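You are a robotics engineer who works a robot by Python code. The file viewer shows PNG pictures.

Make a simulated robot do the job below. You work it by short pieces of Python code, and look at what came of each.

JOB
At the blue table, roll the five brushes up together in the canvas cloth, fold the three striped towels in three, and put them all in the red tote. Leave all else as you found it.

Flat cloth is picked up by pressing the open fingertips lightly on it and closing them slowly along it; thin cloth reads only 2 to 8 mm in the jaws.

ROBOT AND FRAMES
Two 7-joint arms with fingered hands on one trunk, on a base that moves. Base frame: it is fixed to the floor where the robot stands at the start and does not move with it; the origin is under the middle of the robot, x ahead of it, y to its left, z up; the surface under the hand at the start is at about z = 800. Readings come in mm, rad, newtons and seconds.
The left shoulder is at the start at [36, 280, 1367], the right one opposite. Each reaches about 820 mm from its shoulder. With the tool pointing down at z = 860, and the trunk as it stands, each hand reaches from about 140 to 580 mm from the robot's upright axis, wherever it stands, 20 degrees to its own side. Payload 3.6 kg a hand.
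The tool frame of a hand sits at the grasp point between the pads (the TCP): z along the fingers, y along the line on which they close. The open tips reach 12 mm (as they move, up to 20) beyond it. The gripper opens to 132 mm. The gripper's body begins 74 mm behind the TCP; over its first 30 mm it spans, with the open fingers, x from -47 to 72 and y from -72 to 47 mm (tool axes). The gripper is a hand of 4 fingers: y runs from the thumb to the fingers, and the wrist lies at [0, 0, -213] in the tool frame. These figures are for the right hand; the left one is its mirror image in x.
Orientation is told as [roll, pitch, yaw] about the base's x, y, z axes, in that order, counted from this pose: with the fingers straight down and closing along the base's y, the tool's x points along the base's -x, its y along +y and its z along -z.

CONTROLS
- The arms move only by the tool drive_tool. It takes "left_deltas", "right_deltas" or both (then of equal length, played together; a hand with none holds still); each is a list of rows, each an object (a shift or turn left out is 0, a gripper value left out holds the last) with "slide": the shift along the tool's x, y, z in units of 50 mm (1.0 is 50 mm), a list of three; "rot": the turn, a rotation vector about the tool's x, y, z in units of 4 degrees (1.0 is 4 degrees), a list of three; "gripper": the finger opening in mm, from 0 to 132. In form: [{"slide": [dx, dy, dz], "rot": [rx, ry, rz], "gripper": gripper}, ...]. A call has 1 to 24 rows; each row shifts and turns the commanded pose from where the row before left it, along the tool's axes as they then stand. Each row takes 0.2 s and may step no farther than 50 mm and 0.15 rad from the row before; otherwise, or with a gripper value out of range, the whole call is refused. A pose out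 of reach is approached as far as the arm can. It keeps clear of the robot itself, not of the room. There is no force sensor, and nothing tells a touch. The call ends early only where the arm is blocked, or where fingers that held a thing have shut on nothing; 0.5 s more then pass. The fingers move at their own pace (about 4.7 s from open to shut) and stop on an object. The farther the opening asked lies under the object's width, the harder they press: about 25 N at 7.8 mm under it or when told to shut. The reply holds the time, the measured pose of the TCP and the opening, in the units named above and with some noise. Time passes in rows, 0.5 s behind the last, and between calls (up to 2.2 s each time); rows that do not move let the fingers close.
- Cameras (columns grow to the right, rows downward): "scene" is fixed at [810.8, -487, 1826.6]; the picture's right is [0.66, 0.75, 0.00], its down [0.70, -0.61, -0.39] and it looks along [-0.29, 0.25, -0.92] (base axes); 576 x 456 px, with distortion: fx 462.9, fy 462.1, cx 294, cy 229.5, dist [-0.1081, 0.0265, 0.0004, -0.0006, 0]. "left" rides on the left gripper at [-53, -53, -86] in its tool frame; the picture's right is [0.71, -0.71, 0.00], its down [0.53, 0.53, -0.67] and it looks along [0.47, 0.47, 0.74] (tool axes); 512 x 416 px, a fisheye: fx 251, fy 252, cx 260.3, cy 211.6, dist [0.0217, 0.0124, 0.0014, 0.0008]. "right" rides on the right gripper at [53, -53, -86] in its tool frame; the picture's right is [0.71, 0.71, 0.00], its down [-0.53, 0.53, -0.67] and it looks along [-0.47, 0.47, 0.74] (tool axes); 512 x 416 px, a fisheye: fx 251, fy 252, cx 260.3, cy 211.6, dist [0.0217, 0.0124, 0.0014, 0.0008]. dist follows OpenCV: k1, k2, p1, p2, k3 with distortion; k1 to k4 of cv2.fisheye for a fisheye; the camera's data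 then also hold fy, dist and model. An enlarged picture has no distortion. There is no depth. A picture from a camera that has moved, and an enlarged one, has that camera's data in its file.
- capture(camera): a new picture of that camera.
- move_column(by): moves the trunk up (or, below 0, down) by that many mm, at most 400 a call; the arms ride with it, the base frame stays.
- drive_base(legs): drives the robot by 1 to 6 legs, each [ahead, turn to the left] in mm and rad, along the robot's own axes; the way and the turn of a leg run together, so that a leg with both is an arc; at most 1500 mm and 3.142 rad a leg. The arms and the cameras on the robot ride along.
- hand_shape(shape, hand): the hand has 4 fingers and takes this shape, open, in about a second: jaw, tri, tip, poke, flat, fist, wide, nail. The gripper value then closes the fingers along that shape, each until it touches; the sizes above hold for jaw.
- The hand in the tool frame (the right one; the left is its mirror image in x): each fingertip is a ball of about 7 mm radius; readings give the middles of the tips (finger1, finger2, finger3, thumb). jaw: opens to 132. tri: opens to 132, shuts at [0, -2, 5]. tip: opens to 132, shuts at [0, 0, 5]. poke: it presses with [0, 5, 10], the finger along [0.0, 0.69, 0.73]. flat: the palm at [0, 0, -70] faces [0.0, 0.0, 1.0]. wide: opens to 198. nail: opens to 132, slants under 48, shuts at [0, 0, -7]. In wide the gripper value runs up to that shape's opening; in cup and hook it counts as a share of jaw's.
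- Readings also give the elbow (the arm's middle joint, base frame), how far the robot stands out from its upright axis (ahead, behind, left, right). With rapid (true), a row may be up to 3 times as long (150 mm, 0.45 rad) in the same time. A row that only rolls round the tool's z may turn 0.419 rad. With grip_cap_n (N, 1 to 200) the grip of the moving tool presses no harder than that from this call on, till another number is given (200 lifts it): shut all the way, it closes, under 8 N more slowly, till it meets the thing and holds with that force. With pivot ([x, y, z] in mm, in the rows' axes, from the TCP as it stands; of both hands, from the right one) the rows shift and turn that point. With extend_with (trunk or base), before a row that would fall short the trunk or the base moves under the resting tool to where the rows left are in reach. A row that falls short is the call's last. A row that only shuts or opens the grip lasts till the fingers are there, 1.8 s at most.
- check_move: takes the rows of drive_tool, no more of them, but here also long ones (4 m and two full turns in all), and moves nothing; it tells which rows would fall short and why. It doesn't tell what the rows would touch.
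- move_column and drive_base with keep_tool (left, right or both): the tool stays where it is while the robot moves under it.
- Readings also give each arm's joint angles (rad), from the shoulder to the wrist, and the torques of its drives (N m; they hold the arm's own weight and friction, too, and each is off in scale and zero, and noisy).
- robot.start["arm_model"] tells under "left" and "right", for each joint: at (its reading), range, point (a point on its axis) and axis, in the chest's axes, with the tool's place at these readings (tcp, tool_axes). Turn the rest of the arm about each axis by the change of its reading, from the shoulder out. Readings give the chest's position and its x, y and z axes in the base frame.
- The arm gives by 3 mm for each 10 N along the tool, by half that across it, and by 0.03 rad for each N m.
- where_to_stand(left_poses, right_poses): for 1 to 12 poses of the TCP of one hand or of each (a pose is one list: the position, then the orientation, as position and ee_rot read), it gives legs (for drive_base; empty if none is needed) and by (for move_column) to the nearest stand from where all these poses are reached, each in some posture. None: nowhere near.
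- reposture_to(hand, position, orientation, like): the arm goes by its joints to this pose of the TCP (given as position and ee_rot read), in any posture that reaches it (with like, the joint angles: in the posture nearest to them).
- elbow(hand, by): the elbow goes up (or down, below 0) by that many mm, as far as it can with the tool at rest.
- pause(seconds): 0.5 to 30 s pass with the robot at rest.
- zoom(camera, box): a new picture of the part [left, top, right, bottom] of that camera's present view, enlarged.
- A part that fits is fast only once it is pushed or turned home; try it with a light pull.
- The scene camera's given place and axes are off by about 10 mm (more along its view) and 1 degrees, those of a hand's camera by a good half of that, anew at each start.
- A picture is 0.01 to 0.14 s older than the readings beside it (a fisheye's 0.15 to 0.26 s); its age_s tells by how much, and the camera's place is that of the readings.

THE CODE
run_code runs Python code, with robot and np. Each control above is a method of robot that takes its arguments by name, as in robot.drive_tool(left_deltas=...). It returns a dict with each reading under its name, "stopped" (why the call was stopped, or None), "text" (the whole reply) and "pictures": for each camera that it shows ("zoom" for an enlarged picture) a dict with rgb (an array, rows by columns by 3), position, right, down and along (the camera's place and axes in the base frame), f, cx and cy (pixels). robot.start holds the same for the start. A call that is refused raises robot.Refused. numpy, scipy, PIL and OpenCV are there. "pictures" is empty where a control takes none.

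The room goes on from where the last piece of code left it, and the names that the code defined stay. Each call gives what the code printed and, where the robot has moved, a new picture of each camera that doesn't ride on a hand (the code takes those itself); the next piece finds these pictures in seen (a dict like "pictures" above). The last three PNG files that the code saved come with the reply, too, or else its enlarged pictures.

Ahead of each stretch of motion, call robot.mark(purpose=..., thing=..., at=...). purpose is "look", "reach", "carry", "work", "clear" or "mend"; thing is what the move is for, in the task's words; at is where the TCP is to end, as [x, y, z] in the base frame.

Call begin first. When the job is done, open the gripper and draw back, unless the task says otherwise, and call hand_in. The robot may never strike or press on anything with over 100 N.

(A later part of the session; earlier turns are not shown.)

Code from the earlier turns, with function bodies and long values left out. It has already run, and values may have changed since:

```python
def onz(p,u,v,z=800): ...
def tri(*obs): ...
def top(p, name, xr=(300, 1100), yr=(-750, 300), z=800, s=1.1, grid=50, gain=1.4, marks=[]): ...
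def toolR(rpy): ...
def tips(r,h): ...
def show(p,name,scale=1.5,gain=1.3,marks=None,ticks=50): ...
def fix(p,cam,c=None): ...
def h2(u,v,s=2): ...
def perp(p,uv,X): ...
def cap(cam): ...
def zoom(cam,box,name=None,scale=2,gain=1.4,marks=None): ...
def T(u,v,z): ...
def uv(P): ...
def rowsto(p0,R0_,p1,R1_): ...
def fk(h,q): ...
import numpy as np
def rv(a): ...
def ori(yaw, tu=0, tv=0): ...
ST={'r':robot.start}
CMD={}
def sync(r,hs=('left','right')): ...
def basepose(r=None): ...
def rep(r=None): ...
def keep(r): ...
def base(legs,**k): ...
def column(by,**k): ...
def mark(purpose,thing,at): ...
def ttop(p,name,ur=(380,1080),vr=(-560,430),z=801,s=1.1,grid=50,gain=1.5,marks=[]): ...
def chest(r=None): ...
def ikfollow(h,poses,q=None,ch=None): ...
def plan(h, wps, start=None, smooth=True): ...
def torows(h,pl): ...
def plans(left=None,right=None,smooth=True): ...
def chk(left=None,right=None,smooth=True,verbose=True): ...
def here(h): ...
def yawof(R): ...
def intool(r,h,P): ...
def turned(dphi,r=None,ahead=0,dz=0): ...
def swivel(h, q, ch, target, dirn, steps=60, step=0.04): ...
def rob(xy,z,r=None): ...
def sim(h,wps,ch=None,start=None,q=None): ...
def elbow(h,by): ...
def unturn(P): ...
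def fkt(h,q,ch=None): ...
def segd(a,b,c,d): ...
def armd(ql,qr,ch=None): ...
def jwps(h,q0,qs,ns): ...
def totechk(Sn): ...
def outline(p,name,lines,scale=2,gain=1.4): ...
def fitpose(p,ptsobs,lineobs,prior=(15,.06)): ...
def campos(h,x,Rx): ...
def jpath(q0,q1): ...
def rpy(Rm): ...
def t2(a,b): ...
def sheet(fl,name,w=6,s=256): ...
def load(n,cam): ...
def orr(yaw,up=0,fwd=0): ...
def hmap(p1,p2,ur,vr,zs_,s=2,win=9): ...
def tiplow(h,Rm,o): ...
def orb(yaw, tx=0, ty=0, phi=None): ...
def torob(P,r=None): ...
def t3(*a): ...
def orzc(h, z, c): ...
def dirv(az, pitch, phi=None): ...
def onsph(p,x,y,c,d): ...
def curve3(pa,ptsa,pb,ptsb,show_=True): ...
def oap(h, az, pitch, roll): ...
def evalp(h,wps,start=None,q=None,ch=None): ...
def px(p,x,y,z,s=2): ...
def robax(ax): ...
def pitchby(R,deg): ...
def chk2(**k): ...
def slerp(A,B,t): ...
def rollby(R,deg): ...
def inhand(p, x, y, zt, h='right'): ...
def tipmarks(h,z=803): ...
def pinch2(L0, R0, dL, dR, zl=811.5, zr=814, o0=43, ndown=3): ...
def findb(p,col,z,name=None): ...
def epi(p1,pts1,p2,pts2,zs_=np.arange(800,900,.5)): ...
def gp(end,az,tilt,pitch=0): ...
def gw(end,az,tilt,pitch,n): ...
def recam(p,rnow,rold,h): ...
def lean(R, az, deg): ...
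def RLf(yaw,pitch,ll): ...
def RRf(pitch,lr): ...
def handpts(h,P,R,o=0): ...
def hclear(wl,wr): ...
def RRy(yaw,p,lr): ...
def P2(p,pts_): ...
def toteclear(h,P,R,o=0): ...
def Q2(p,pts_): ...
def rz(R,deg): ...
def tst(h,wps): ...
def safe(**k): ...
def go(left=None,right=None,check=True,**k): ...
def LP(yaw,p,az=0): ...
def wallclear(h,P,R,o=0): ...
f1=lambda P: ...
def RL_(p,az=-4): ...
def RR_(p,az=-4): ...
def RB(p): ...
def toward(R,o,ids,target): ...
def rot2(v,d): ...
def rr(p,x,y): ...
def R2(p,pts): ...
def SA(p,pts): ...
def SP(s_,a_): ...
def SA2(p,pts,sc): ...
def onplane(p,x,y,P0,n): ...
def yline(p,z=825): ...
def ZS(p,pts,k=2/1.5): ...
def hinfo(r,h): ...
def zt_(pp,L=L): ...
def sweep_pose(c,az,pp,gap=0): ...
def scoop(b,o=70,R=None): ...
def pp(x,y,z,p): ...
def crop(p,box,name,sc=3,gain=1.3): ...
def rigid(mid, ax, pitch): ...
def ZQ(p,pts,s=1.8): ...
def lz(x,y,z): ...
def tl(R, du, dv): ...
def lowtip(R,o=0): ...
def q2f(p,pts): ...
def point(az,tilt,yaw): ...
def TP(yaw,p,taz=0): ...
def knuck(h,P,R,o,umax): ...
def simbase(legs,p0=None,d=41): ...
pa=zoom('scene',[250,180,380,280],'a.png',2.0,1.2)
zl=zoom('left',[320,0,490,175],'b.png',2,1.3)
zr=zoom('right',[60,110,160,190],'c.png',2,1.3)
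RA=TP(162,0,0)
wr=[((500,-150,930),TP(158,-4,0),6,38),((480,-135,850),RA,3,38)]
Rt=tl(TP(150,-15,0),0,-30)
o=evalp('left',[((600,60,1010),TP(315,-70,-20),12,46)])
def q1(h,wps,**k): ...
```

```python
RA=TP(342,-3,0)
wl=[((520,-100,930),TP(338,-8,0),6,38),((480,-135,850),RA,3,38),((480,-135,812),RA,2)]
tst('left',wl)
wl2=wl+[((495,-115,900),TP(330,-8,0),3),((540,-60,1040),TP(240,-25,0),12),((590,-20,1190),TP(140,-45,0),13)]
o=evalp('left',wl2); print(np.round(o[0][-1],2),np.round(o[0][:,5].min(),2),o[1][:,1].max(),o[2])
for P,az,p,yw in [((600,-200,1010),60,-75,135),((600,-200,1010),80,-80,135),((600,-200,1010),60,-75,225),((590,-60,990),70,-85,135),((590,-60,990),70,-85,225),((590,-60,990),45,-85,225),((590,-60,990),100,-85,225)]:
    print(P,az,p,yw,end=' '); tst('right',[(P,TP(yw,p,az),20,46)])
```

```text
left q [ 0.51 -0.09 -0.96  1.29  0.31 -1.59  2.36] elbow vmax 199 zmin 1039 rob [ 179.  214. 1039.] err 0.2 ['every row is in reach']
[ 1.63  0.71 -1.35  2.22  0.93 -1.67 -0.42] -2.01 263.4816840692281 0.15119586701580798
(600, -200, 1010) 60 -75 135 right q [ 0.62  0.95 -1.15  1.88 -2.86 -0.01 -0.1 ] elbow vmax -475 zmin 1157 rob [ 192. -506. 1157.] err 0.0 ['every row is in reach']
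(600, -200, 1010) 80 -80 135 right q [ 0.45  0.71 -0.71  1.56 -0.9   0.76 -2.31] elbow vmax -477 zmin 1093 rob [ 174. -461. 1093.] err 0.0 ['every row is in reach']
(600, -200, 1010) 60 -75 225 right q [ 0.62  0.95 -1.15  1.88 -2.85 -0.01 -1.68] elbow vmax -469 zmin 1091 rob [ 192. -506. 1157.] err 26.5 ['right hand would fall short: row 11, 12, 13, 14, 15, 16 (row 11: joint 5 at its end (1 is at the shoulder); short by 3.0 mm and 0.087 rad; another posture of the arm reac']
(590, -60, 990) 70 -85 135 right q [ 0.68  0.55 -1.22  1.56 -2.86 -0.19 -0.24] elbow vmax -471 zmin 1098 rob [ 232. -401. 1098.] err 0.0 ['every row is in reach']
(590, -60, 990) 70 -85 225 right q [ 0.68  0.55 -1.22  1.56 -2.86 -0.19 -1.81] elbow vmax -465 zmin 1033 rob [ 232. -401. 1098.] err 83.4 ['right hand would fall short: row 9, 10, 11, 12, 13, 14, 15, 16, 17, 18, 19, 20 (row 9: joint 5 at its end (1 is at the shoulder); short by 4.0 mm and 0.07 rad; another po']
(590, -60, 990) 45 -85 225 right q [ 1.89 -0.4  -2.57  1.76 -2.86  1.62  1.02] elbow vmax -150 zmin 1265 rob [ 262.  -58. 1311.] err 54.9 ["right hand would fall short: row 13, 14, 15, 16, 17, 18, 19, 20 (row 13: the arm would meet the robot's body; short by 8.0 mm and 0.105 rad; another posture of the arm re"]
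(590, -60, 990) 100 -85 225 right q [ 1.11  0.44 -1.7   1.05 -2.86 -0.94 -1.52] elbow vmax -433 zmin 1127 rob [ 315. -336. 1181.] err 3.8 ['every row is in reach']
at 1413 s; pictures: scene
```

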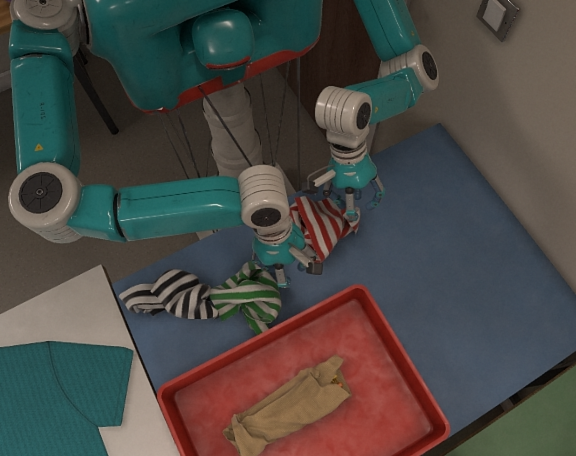

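```python
from scipy.optimize import least_squares
from scipy.spatial.transform import Rotation as Rot
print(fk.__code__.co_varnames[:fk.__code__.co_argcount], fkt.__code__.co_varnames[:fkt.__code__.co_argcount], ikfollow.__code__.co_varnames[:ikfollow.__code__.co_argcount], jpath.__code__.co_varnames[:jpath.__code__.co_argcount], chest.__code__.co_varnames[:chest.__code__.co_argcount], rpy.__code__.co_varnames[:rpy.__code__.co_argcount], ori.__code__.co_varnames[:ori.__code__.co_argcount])
AM=robot.start['arm_model']
def FK(h,q,r=None):
    r=ST['r'] if r is None else r
    m=AM[h]; C=np.array(r['chest position'],float); A=np.array(r['chest axes'],float).T
    pts=[np.array(p,float) for p in m['point']]+[np.array(m['tcp'],float)]
    ax=[np.array(a,float) for a in m['axis']]; Rt=np.array(m['tool_axes'],float).T
    for i in range(7):
        Rr=Rot.from_rotvec(ax[i]/np.linalg.norm(ax[i])*(q[i]-m['at'][i])).as_matrix()
        for j in range(i+1,8): pts[j]=pts[i]+Rr@(pts[j]-pts[i])
        for j in range(i+1,7): ax[j]=Rr@ax[j]
        Rt=Rr@Rt
    return [C+A@p for p in pts],A@Rt
def IK(h,P,R,q0,w=2.0):
    Pb=np.array(T(*P)); lo=np.array(AM[h]['range'])[:,0]+.02; hi=np.array(AM[h]['range'])[:,1]-.02
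    def f_(q):
        p,Rq=FK(h,q); return np.r_[p[7]-Pb,300*Rot.from_matrix(Rq@R.T).as_rotvec(),w*(q-q0)]
    s_=least_squares(f_,np.clip(q0,lo+1e-3,hi-1e-3),bounds=(lo,hi))
    p,Rq=FK(h,s_.x); return s_.x,np.linalg.norm(p[7]-Pb),np.round(uv(p[3]))
print([k for k in ST['r'].keys()])
q0r=np.array(ST['r']['right_joint angles']); p,Rq=FK('right',q0r); print(np.round(uv(p[7])),np.round(Rq-CMD['right'][1],2))
for P,az,p_ in [((590,-215,1020),60,-60),((590,-215,1020),75,-60),((590,-215,1020),45,-65),((590,-60,990),60,-60),((590,-60,990),90,-60)]:
    q,e,el=IK('right',P,TP(225,p_,az),np.array([.6,.6,-.9,1.8,.9,-.6,.5]))
    print(P,az,p_,np.round(q,2),round(e,1),el)
```

```text
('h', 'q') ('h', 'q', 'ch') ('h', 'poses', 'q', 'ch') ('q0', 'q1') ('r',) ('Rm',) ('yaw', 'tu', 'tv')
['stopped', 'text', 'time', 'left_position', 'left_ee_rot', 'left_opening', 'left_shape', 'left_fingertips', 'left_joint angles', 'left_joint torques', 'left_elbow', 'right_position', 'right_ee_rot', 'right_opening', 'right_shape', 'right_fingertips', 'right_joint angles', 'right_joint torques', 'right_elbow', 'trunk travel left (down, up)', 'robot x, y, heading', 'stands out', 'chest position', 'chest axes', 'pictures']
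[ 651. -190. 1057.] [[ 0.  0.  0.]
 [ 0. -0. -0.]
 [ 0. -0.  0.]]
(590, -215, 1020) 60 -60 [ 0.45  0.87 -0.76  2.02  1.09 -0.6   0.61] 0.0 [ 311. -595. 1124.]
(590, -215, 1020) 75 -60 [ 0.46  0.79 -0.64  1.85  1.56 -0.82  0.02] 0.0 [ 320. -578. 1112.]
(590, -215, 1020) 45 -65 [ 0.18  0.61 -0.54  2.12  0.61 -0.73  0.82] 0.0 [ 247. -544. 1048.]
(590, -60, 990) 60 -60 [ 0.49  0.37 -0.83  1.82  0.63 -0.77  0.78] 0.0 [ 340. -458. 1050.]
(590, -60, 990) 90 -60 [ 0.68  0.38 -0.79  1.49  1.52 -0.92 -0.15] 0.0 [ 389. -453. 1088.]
at 1413 s; pictures: none, as the robot has not moved
```

```python
PW=(590,-250,1020); RW=TP(225,-60,62)
qW,e,el=IK('right',PW,RW,np.array([.45,.8,-.7,2.0,1.1,-.65,.55])); print(np.round(qW,2),e,el)
Pl=tuple(uv(CMD['left'][0])); Rl=CMD['left'][1]
for s_ in np.linspace(0,1,9):
    p,Rq=FK('right',q0r+(qW-q0r)*s_)
    print(np.round(uv(p[7])),np.round(uv(p[3])),hclear([(Pl,Rl)],[(tuple(uv(p[7])),Rq)]))
print(hclear([(w[0],w[1]) for w in wl2],[(PW,RW)]*len(wl2)))
print(rpy(CMD['right'][1]),ST['r']['right_ee_rot'])
```

```text
[ 0.38  0.92 -0.66  1.99  1.33 -0.62  0.35] 0.010740144809631565 [ 291. -610. 1128.]
[ 651. -190. 1057.] [ 484. -463. 1282.] [41]
[ 579. -127. 1057.] [ 472. -485. 1252.] [8]
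[ 543.  -82. 1108.] [ 455. -506. 1225.] [-21]
[ 555.  -73. 1172.] [ 434. -526. 1200.] [-7]
[ 603.  -99. 1209.] [ 410. -546. 1178.] [-3]
[ 655. -147. 1198.] [ 384. -564. 1160.] [29]
[ 679. -197. 1144.] [ 354. -581. 1145.] [64]
[ 657. -234. 1074.] [ 323. -596. 1135.] [97]
[ 590. -250. 1020.] [ 291. -610. 1128.] [128]
[46, 64, 73, 57, 120, 193]
[-0.1479999999999999, 0.1479999999999999, 2.4000000000000004] [-0.148, 0.148, 2.4]
at 1413 s; pictures: none, as the robot has not moved
```

```python
def jw(h,qa,qb,n,rows,o=None):
    out=[]
    for s_ in np.linspace(0,1,n+1)[1:]:
        p,Rq=FK(h,qa+(qb-qa)*s_); out.append((tuple(np.round(uv(p[7]),1)),Rq,rows)+((o,) if o is not None else ()))
    return out
q1r=np.array([0.45,0.95,-0.7,1.95,-1.86,0.2,0.9])
wr=jw('right',q0r,q1r,3,4,46)
print([w[0] for w in wr]); tst('right',wr)
RA=TP(342,-3,0)
wl=[((565,-55,1000),TP(338,-14,0),4,38),((510,-110,915),TP(340,-7,0),4,38),((480,-135,850),RA,4,38)]
tst('left',wl)
print(hclear([(w[0],w[1]) for w in wl],[(w[0],w[1]) for w in wr]))
for s_ in np.linspace(0,1,7):
    p,Rq=FK('right',q1r+(qW-q1r)*s_)
    print(np.round(uv(p[7])),np.round(uv(p[3])),hclear([((480,-135,850),RA)],[(tuple(uv(p[7])),Rq)]))
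```

```text
[(np.float64(643.5), np.float64(-164.2), np.float64(1036.7)), (np.float64(649.8), np.float64(-184.8), np.float64(1058.5)), (np.float64(651.6), np.float64(-253.1), np.float64(1099.6))]
right q [ 0.41  0.9  -0.63  1.95 -1.82  0.27  0.82] elbow vmax -475 zmin 1127 rob [ 153. -508. 1127.] err 0.0 ['every row is in reach']
left q [ 0.54 -0.08 -0.95  1.41  0.35 -1.71  2.39] elbow vmax 204 zmin 1042 rob [ 187.  218. 1042.] err 0.3 ['every row is in reach']
[3, 44, 103]
[ 652. -253. 1100.] [ 306. -612. 1142.] [103]
[ 652. -251. 1131.] [ 304. -612. 1140.] [111]
[ 668. -268. 1142.] [ 301. -611. 1137.] [146]
[ 683. -289. 1124.] [ 299. -611. 1135.] [148]
[ 680. -296. 1082.] [ 296. -611. 1133.] [120]
[ 648. -282. 1039.] [ 294. -610. 1131.] [95]
[ 590. -250. 1020.] [ 291. -610. 1128.] [64]
at 1413 s; pictures: scene
```

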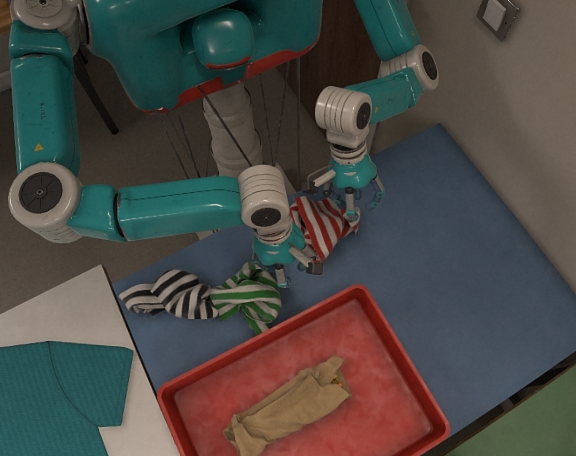

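```python
wr=[((655,-225,1065),wr[0][1],4,46),((653,-245,1085),wr[1][1],4,46),(wr[2][0],wr[2][1],4,46)]
wl=[((555,-35,980),TP(338,-14,0),4,38),((505,-100,905),TP(340,-7,0),4,38),((480,-135,850),RA,4,38)]
tst('right',wr); tst('left',wl)
hc=hclear([(w[0],w[1]) for w in wl],[(w[0],w[1]) for w in wr]); print(hc)
if min(hc)>25:
    mark('reach','red striped towel, corner',(480,-135,815))
    r=go(left=wl,right=wr)
    r=robot.reposture_to(hand='right',position=[float(x) for x in T(*PW)],orientation=[float(x) for x in rpy(RW)],like=[float(x) for x in qW])
    ST['r']=r; sync(r); print(r['stopped'],r['right_joint angles'],np.round(uv(np.array(r['right_position']))))
    pl=cap('left'); show(pl,'b.png',2,1.2,marks=tipmarks('left',802))
    pr=cap('right'); show(pr,'c.png',2,1.2)
```

```text
right q [ 0.42  0.92 -0.65  1.95 -1.83  0.24  0.84] elbow vmax -491 zmin 1132 rob [ 155. -511. 1132.] err 0.0 ['every row is in reach']
left q [ 0.52 -0.09 -0.93  1.41  0.32 -1.72  2.36] elbow vmax 209 zmin 1040 rob [ 183.  216. 1040.] err 0.0 ['every row is in reach']
[81, 107, 103]
Traceback (most recent call last):
  File "code646", line 7, in <module>
    r=go(left=wl,right=wr)
  File "code304", line 8, in go
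    r=go1(left=left,right=right,**k)
  File "code122", line 9, in go
    assert max(np.linalg.norm(d['slide']) for d in rows)<=lim and max(np.linalg.norm(d['rot'])*np.radians(4) for d in rows)<=.15*lim,'row too long '+h
           ^^^^^^^^^^^^^^^^^^^^^^^^^^^^^^^^^^^^^^^^^^^^^^^^^^^^^^^^^^^^^^^^^^^^^^^^^^^^^^^^^^^^^^^^^^^^^^^^^^^^^^^^^^^^^^^^^^^^^^^^^
AssertionError: row too long right
at 1413 s; pictures: scene
```

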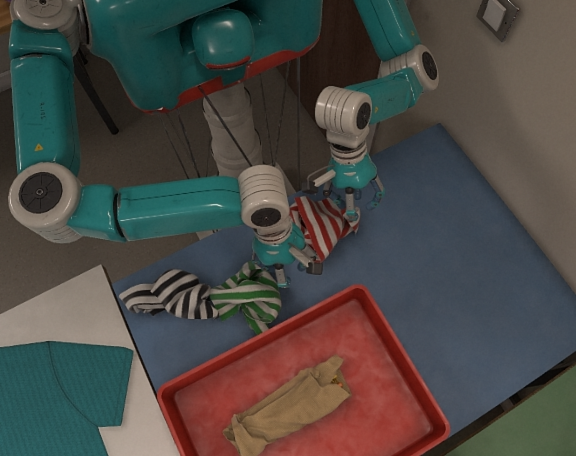

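```python
wr=[(w[0],w[1],5,46) for w in wr]; wl=[(w[0],w[1],5,38) for w in wl]
r=go(left=wl,right=wr)
def repost(h,P,R,q):
    r=robot.reposture_to(hand=h,position=[float(x) for x in T(*P)],orientation=[float(x) for x in rpy(R)],like=[float(x) for x in q])
    ST['r']=r; sync(r); print(r['stopped'],r[h+'_joint angles'],np.round(uv(np.array(r[h+'_position']))))
    return r
r=repost('right',PW,RW,qW)
pl=cap('left'); show(pl,'b.png',2,1.2,marks=tipmarks('left',802))
pr=cap('right'); show(pr,'c.png',2,1.2)
```

```text
t 1416.3 stopped None base [149.  -95.4  -0.3] chest [ 148.  -97. 1302.] out [540.0, 260.0, 350.0, 590.0]
  left [ 479.4 -134.8  850.4] err [-0.6  0.2  0.4] 0.005 open 39.8 elbow [ 363.  135. 1058.] q [ 0.64 -0.01 -1.07  1.42  0.5  -1.66  2.51]
  right [ 651.3 -253.3 1100.1] err [-0.3 -0.2  0.5] 0.004 open 45.7 elbow [ 300. -607. 1132.] q [ 0.42  0.92 -0.64  1.95 -1.83  0.25  0.83]
None [0.384, 0.929, -0.661, 1.995, 1.33, -0.625, 0.356] [ 590. -250. 1021.]
at 1421 s; pictures: scene, b.png, c.png
```

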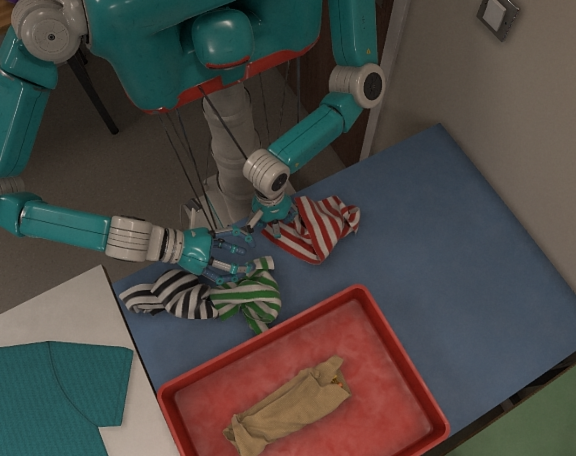

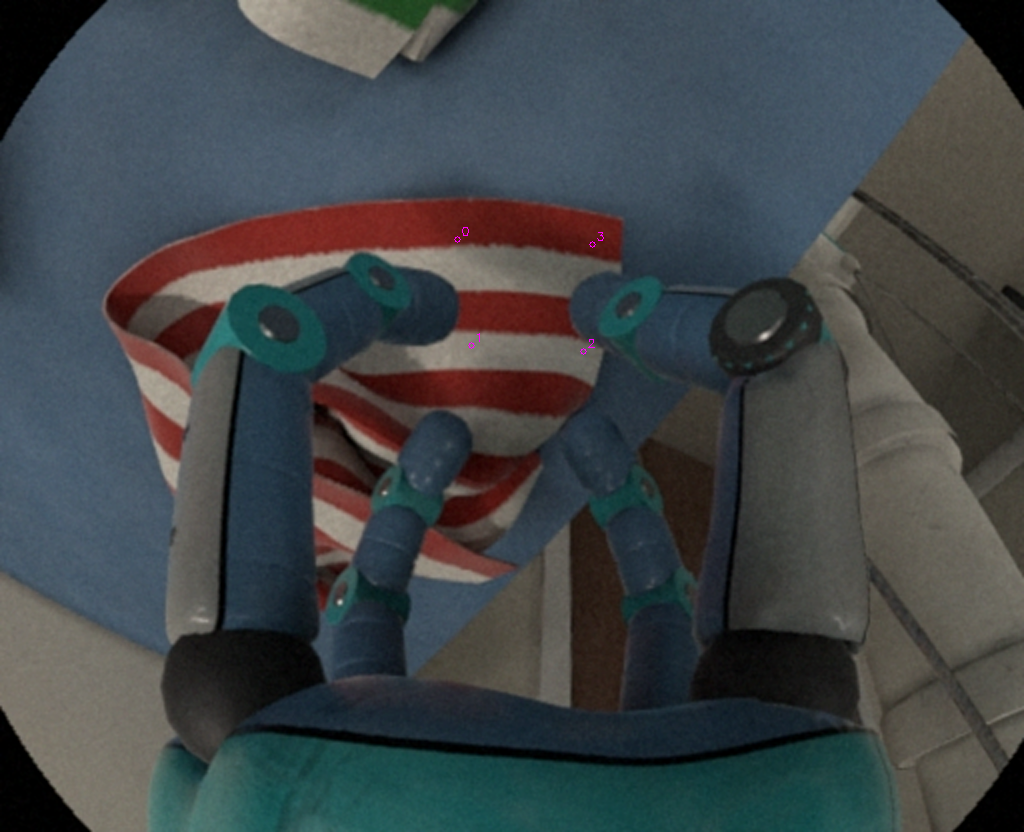

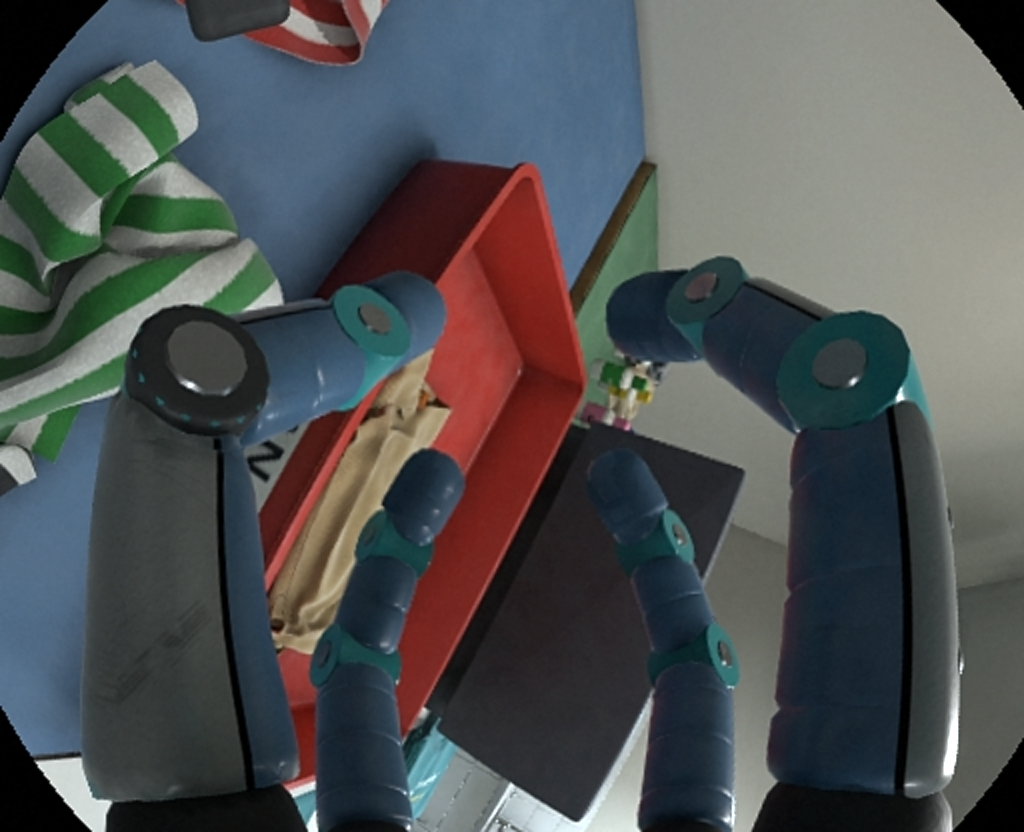

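```python
r=go(left=[((482.5,-134,822),TP(342,0,0),2),((482.5,-134,813),None,2)])
mark('work','red striped towel',(490,-120,880))
r=go(left=[(None,None,1,0)],grip_cap_n=14)
hinfo(r,'left')
pl=cap('left'); show(pl,'a.png',1.5,1.2)
r=go(left=[((484,-131,840),None,2),((492,-118,885),TP(332,-6,0),2)])
hinfo(r,'left')
pl=cap('left'); show(pl,'b.png',1.5,1.2)
pa=zoom('scene',[230,160,380,280],'c.png',1.6,1.2)
```

```text
t 1421.8 stopped None base [148.9 -95.3  -0.3] chest [ 148.  -97. 1302.] out [480.0, 260.0, 350.0, 590.0]
  left [ 482.3 -134.7  813.1] err [-0.2 -0.7  0.1] 0.003 open 39.8 elbow [ 358.  126. 1056.] q [ 0.63 -0.04 -1.06  1.25  0.52 -1.56  2.44]
  right [ 589.6 -249.6 1020.2] err [-0.2  0.4 -0.4] 0.002 open 45.7 elbow [ 291. -610. 1129.] q [ 0.38  0.93 -0.66  2.    1.33 -0.62  0.36]
t 1424.6 stopped None base [148.9 -95.3  -0.3] chest [ 147.  -97. 1302.] out [480.0, 260.0, 350.0, 590.0]
  left [ 482.7 -135.   816.5] err [ 0.2 -1.   3.5] 0.000 open 0.0 elbow [ 359.  126. 1057.] q [ 0.63 -0.04 -1.05  1.26  0.52 -1.57  2.44]
  right [ 589.2 -249.3 1020.3] err [-0.6  0.7 -0.3] 0.002 open 45.7 elbow [ 291. -610. 1129.] q [ 0.38  0.93 -0.66  2.    1.33 -0.62  0.36]
t 1425.9 stopped None base [148.9 -95.3  -0.3] chest [ 148.  -97. 1302.] out [480.0, 260.0, 340.0, 590.0]
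  left [ 491.6 -117.9  885.2] err [-0.4  0.1  0.2] 0.006 open 0.0 elbow [ 382.  157. 1069.] q [ 0.7   0.07 -1.07  1.57  0.55 -1.73  2.39]
  right [ 589.5 -249.5 1020.2] err [-0.2  0.5 -0.4] 0.002 open 45.7 elbow [ 291. -610. 1129.] q [ 0.39  0.93 -0.66  2.    1.33 -0.62  0.36]
at 1426 s; pictures: scene, a.png, b.png, c.png
```

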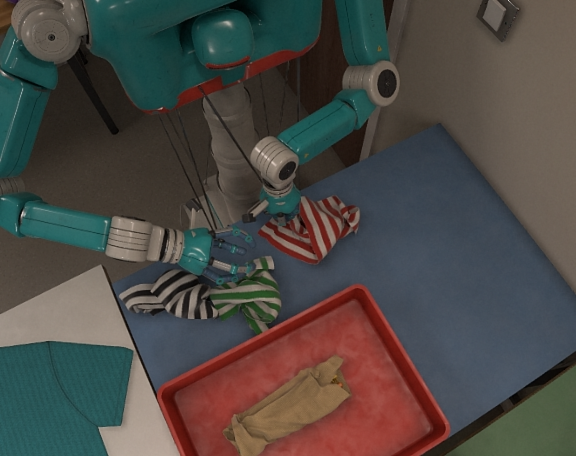

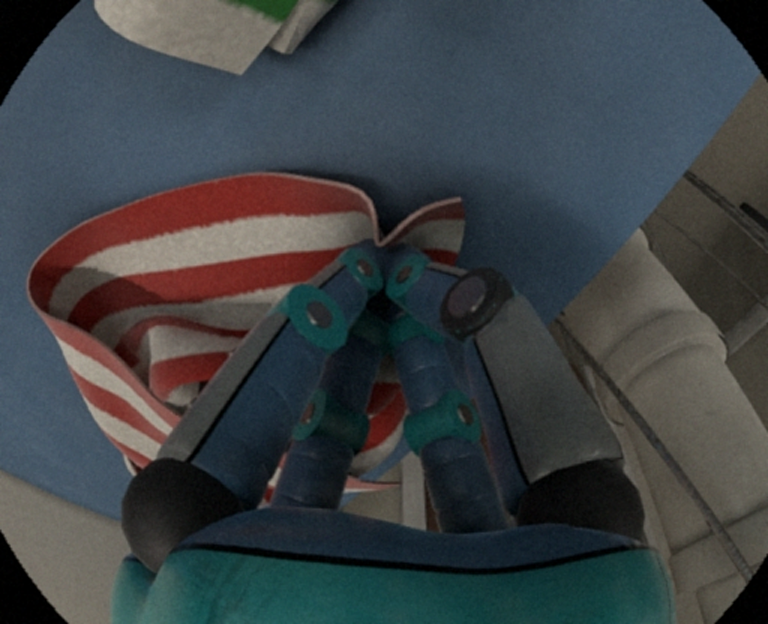

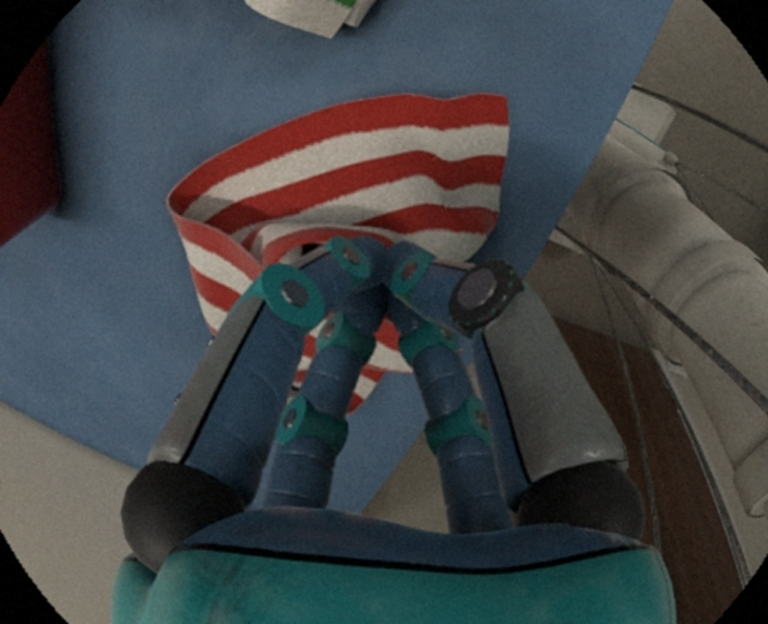

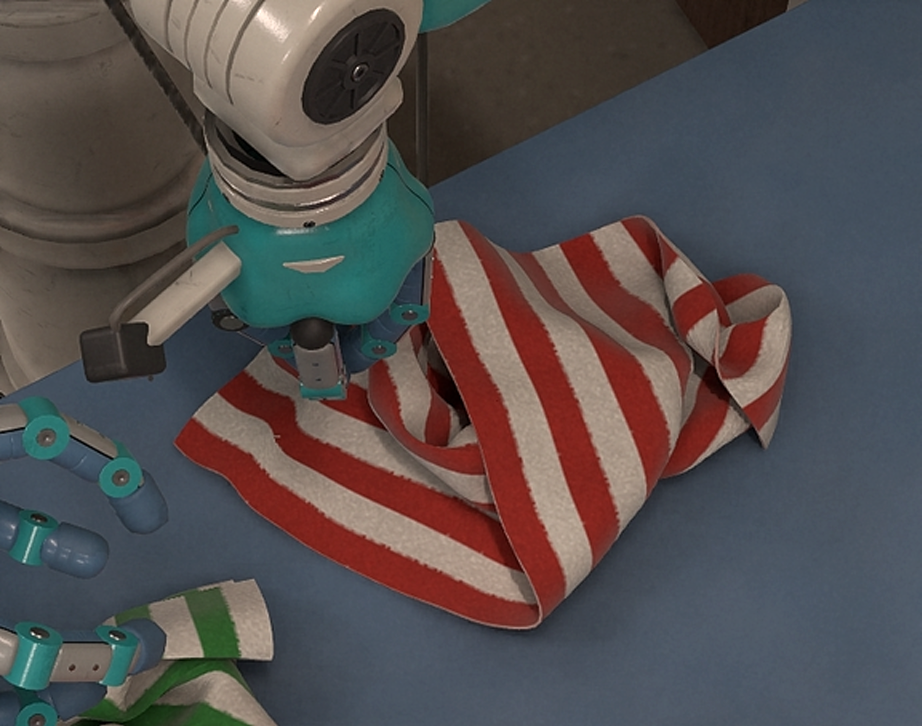

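```python
print(hinfo(r,'left'))
mark('mend','red striped towel, corner',(485,-127,811))
r=go(left=[((487,-124,860),TP(340,0,0),6,56),((485,-127,825),TP(342,0,0),4,56)])
pl=cap('left'); show(pl,'b.png',2,1.2,marks=tipmarks('left',802))
print(hinfo(r,'left'))
```

```text
[343 -21 885] p-5 r0 y-27 o0
t 1428.5 stopped None base [148.9 -95.3  -0.3] chest [ 148.  -97. 1302.] out [480.0, 260.0, 350.0, 590.0]
  left [ 484.6 -127.3  825.3] err [-0.4 -0.3  0.3] 0.007 open 56.5 elbow [ 362.  134. 1056.] q [ 0.63 -0.02 -1.04  1.31  0.53 -1.61  2.44]
  right [ 589.6 -249.4 1020.2] err [-0.1  0.6 -0.4] 0.002 open 45.7 elbow [ 291. -610. 1129.] q [ 0.39  0.93 -0.66  2.    1.33 -0.62  0.36]
[336 -30 825] p0 r0 y-17 o56
at 1428 s; pictures: scene, b.png
```

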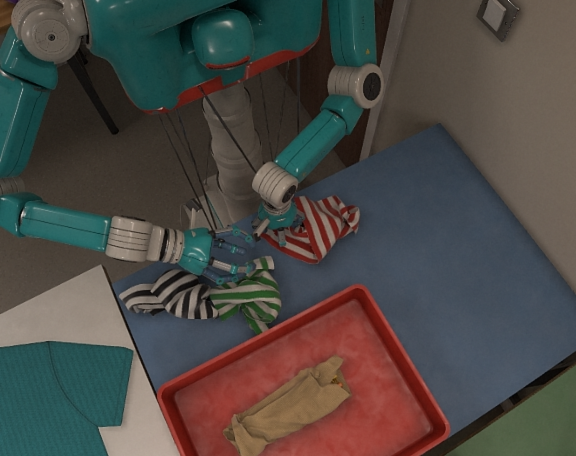

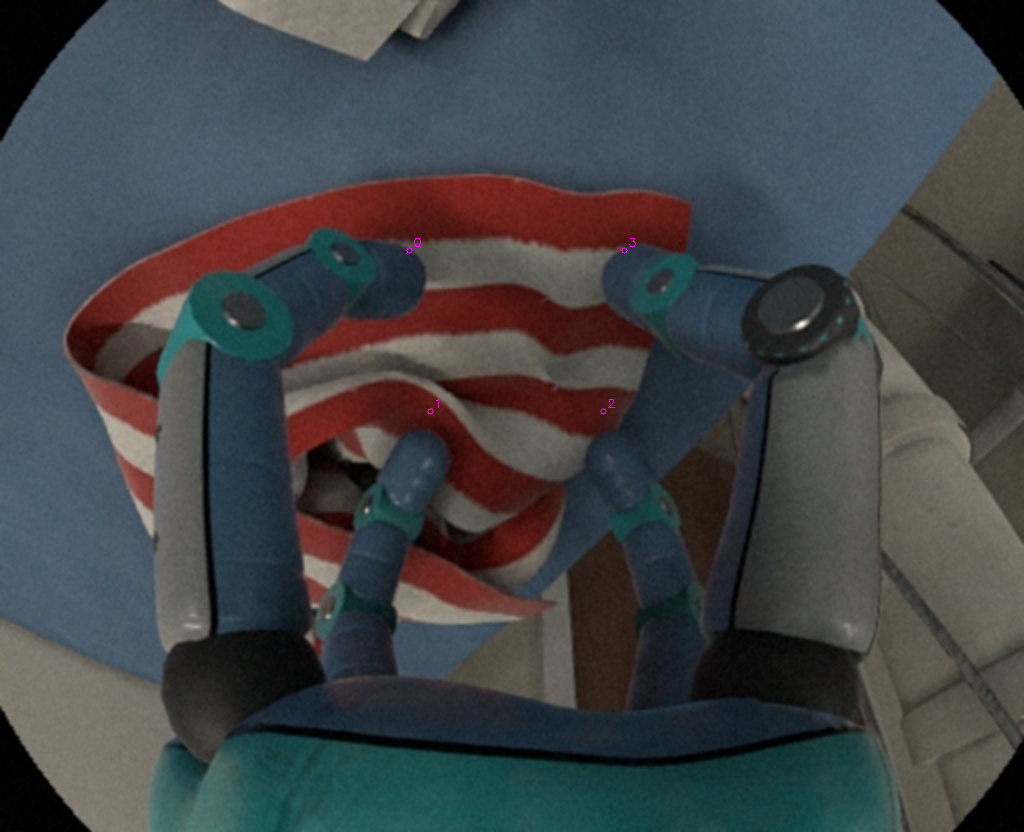

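```python
r=go(left=[((487.5,-138.6,820),None,2,50),((487.5,-138.6,810.5),None,2)])
print(r['left_fingertips'])
pl=cap('left'); show(pl,'b.png',2,1.2)
```

```text
t 1429.8 stopped None base [148.9 -95.3  -0.3] chest [ 148.  -97. 1302.] out [480.0, 250.0, 350.0, 590.0]
  left [ 487.6 -139.9  813.3] err [ 0.1 -1.3  2.8] 0.006 open 49.9 elbow [ 361.  117. 1060.] q [ 0.65 -0.07 -1.04  1.2   0.52 -1.55  2.42]
  right [ 589.4 -249.5 1020.2] err [-0.3  0.5 -0.4] 0.002 open 45.7 elbow [ 291. -610. 1129.] q [ 0.38  0.93 -0.66  2.    1.33 -0.62  0.36]
[[-31.2, 0.5, 4.6], [-0.5, 29.6, 5.1], [30.8, 0.6, 4.9], [-0.1, -32.5, 5.2]]
at 1430 s; pictures: scene, b.png
```

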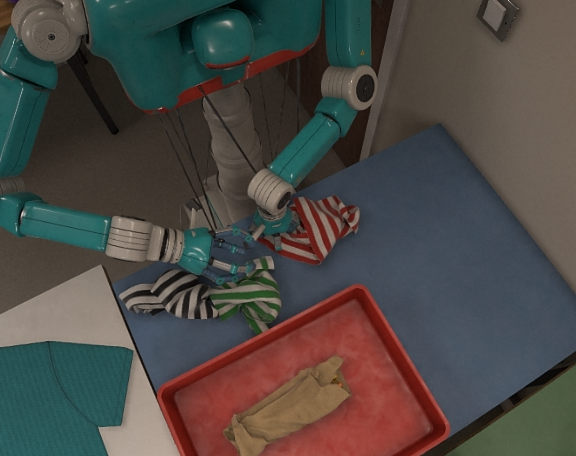

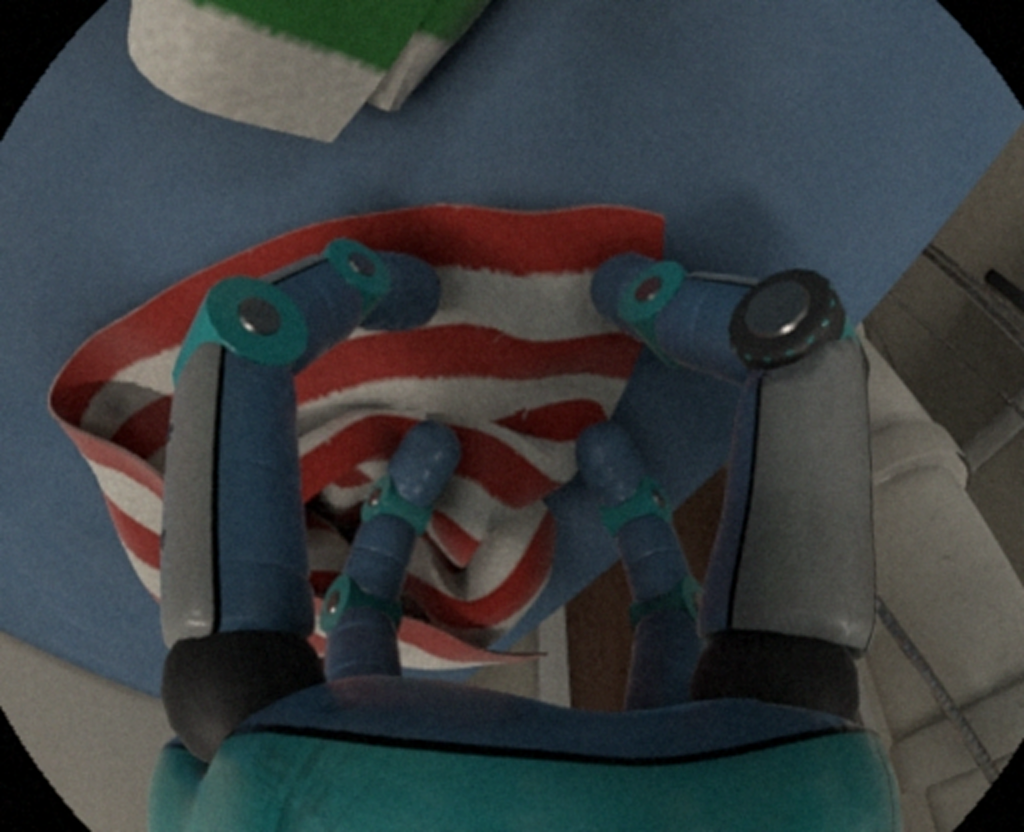

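```python
r=go(left=[((487.5,-138.6,824),None,2,46),((493,-146,822),None,2),((493,-146,811),None,2)])
print(r['left_fingertips'])
pl=cap('left'); show(pl,'b.png',2,1.2)
```

```text
time: 1430.8
left_position: [447.9, -244.9, 823.6]
left_ee_rot: [-0.002, 0.007, -0.532]
left_opening: 45.0
left_shape: jaw
left_fingertips: [[-28.4, -0.4, 5.2], [0.1, 28.8, 4.2], [28.9, 0.6, 4.9], [0.3, -28.9, 4.7]]
left_joint angles: [0.67, -0.066, -1.044, 1.22, 0.546, -1.571, 2.431]
left_joint torques: [9.19, -4.02, 3.3, 3.53, -0.15, -0.17, 0.05]
left_elbow: [382.9, 36.1, 1064.1]
right_position: [522.3, -370.4, 1020.1]
right_ee_rot: [0.886, 0.656, -1.169]
right_opening: 45.7
right_shape: jaw
right_fingertips: [[30.0, 0.1, 5.6], [-0.1, 30.0, 5.0], [-30.1, -0.1, 4.6], [0.5, -29.9, 5.7]]
right_joint angles: [0.384, 0.927, -0.661, 1.995, 1.326, -0.625, 0.358]
right_joint torques: [8.45, 4.64, 5.68, 2.92, 0.13, 0.54, 0.15]
right_elbow: [153.1, -657.8, 1129.0]
left joints allow a turn about the tool's z of: [5.76, -0.349]
trunk travel left (down, up): [-579.0, 97.0]
robot x, y, heading: [125.0, -125.1, -0.221]
stands out: [480.0, 250.0, 350.0, 590.0]
chest position: [123.6, -126.3, 1301.8]
chest axes: [[0.9754, -0.2206, -0.003], [0.2206, 0.9754, 0.0002], [0.0029, -0.0008, 1.0]]
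stopped in row 4 (left hand): the held thing left the tool; the commanded pose is now the measured one
t 1430.8 stopped stopped in row 4 (left hand): the held thing left the tool; the commanded pose is now the measured one base [148.9 -95.3  -0.3] chest [ 148.  -97. 1302.] out [480.0, 250.0, 350.0, 590.0]
  left [ 490.  -143.   823.6] err [-3.   3.  12.6] 0.007 open 45.0 elbow [ 366.  117. 1064.] q [ 0.67 -0.07 -1.04  1.22  0.55 -1.57  2.43]
  right [ 589.7 -249.6 1020.1] err [-0.1  0.4 -0.5] 0.002 open 45.7 elbow [ 291. -610. 1129.] q [ 0.38  0.93 -0.66  2.    1.33 -0.62  0.36]
['stopped in row 4 (left hand): the held thing left the tool; the commanded pose is now the measured one']
[[-28.4, -0.4, 5.2], [0.1, 28.8, 4.2], [28.9, 0.6, 4.9], [0.3, -28.9, 4.7]]
at 1431 s; pictures: scene, b.png
```

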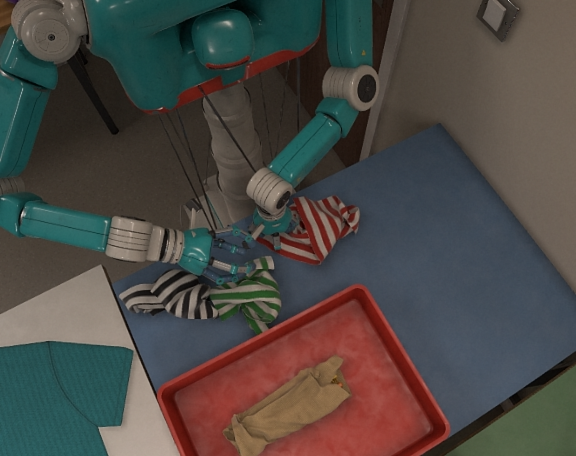

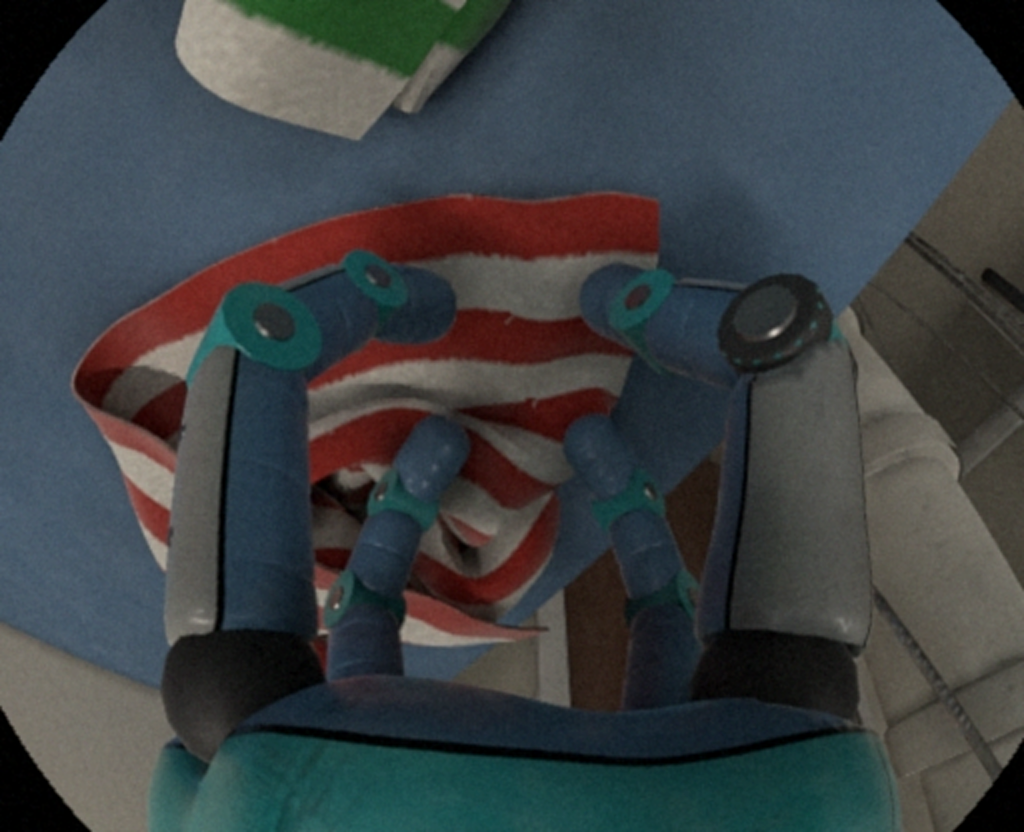

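```python
RA=TP(342,0,0)
r=go(left=[((489,-141,842),RA,2,48),((494,-147,838),RA,2,48)])
pl=cap('left'); show(pl,'b.png',2,1.2,marks=tipmarks('left',803))
```

```text
t 1432.1 stopped None base [148.9 -95.3  -0.3] chest [ 148.  -97. 1302.] out [480.0, 250.0, 350.0, 590.0]
  left [ 493.7 -147.1  838. ] err [-0.3 -0.1  0. ] 0.005 open 47.3 elbow [ 370.  115. 1067.] q [ 0.68 -0.07 -1.03  1.25  0.55 -1.6   2.44]
  right [ 589.6 -249.4 1020.2] err [-0.   0.2  0.1] 0.000 open 45.7 elbow [ 291. -610. 1129.] q [ 0.38  0.93 -0.66  2.    1.33 -0.62  0.36]
at 1432 s; pictures: scene, b.png
```

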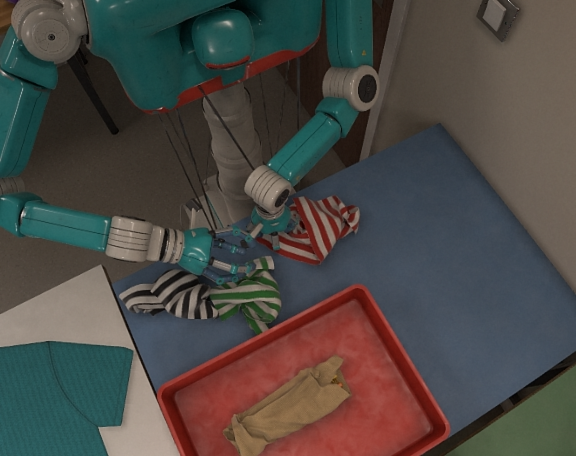

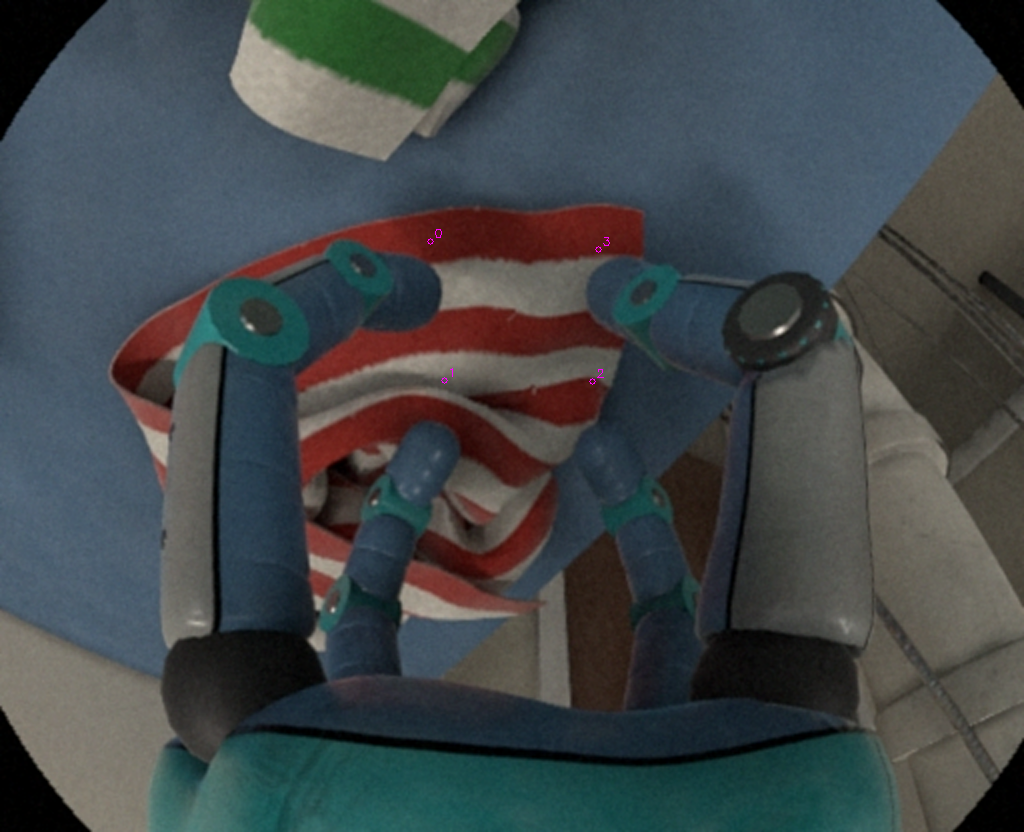

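```python
r=go(left=[((499,-157,834),RA,4,22),((499,-157,818),RA,2,22),((495.5,-150,817),RA,5,46),((495.5,-150,811),RA,2)])
print(r['left_fingertips'])
pl=cap('left'); show(pl,'b.png',2,1.2)
```

```text
t 1435.6 stopped None base [148.9 -95.3  -0.3] chest [ 148.  -97. 1302.] out [480.0, 260.0, 350.0, 590.0]
  left [ 495.6 -150.   813. ] err [0.1 0.  2. ] 0.003 open 45.4 elbow [ 370.  108. 1069.] q [ 0.7  -0.09 -1.07  1.14  0.56 -1.51  2.43]
  right [ 589.4 -249.4 1020.2] err [-0.3  0.3  0.1] 0.000 open 45.7 elbow [ 291. -610. 1129.] q [ 0.38  0.93 -0.66  2.    1.33 -0.62  0.36]
[[-29.0, -0.3, 4.8], [-0.2, 30.7, 5.0], [28.8, -0.3, 5.1], [-0.6, -28.6, 5.3]]
at 1436 s; pictures: scene, b.png
```

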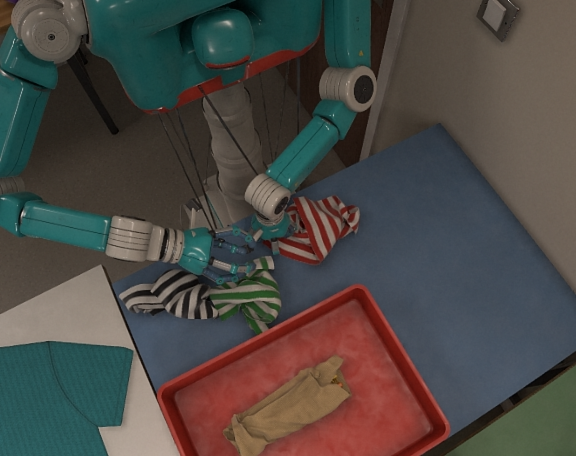

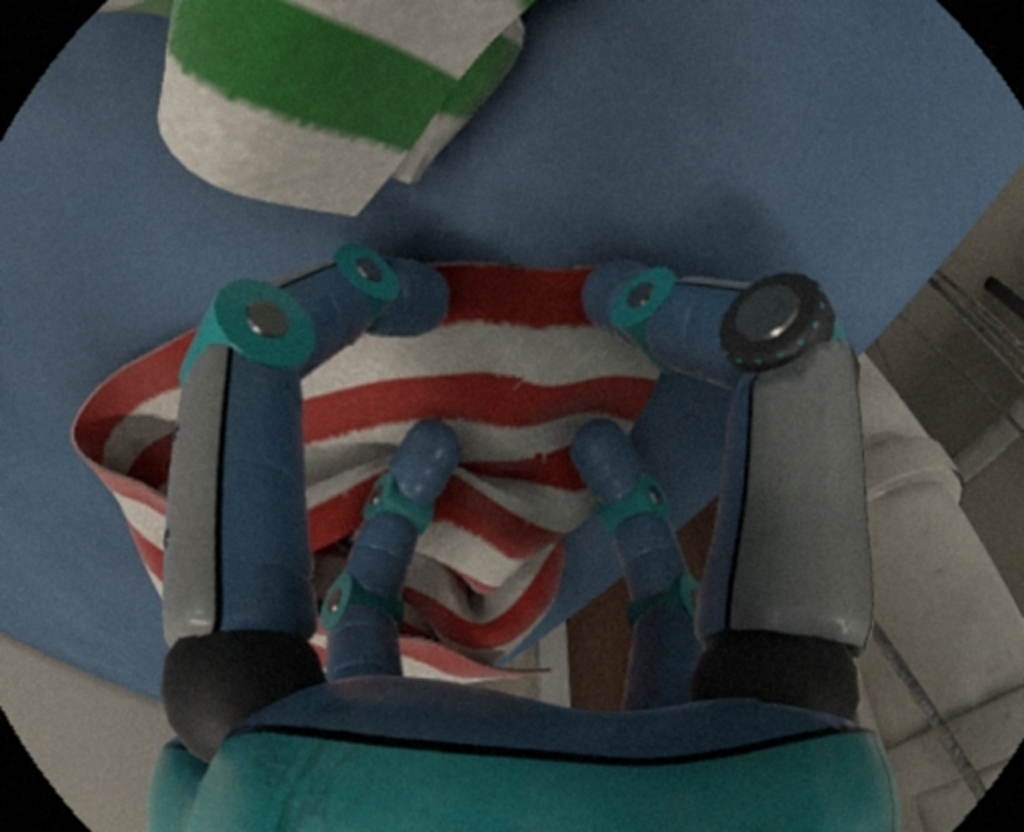

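```python
mark('work','red striped towel',(497,-140,860))
r=go(left=[(None,None,1,0)],grip_cap_n=14)
print(r['left_fingertips'])
pl=cap('left'); show(pl,'a.png',1.5,1.2)
r=go(left=[((496,-148,830),None,2),((498,-142,855),None,2)])
print(r['left_fingertips'])
pl=cap('left'); show(pl,'b.png',1.5,1.2)
pa=zoom('scene',[230,160,380,280],'c.png',1.6,1.2)
```

```text
t 1438.0 stopped None base [148.9 -95.3  -0.3] chest [ 147.  -97. 1302.] out [480.0, 260.0, 350.0, 590.0]
  left [ 495.8 -150.4  814.6] err [ 0.3 -0.4  3.6] 0.004 open 0.0 elbow [ 370.  108. 1070.] q [ 0.7  -0.09 -1.06  1.14  0.56 -1.51  2.43]
  right [ 589.2 -249.3 1020.3] err [-0.5  0.3  0.2] 0.000 open 45.7 elbow [ 291. -610. 1129.] q [ 0.38  0.93 -0.66  2.    1.33 -0.62  0.36]
[[-8.9, -0.1, 5.5], [-0.4, 11.2, 6.1], [7.9, 0.3, 3.7], [0.5, -4.2, 5.6]]
t 1439.5 stopped None base [148.9 -95.3  -0.3] chest [ 148.  -97. 1302.] out [480.0, 260.0, 350.0, 590.0]
  left [ 497.5 -141.6  854.7] err [-0.5  0.4 -0.3] 0.002 open 0.0 elbow [ 378.  123. 1072.] q [ 0.71 -0.04 -1.02  1.31  0.58 -1.65  2.46]
  right [ 589.6 -249.4 1020.2] err [-0.   0.2  0.1] 0.000 open 45.7 elbow [ 291. -610. 1129.] q [ 0.38  0.93 -0.66  2.    1.33 -0.62  0.36]
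[[-6.7, -0.3, 5.5], [-0.4, 11.2, 6.1], [7.9, 0.3, 3.7], [0.3, -2.8, 6.2]]
at 1439 s; pictures: scene, a.png, b.png, c.png
```

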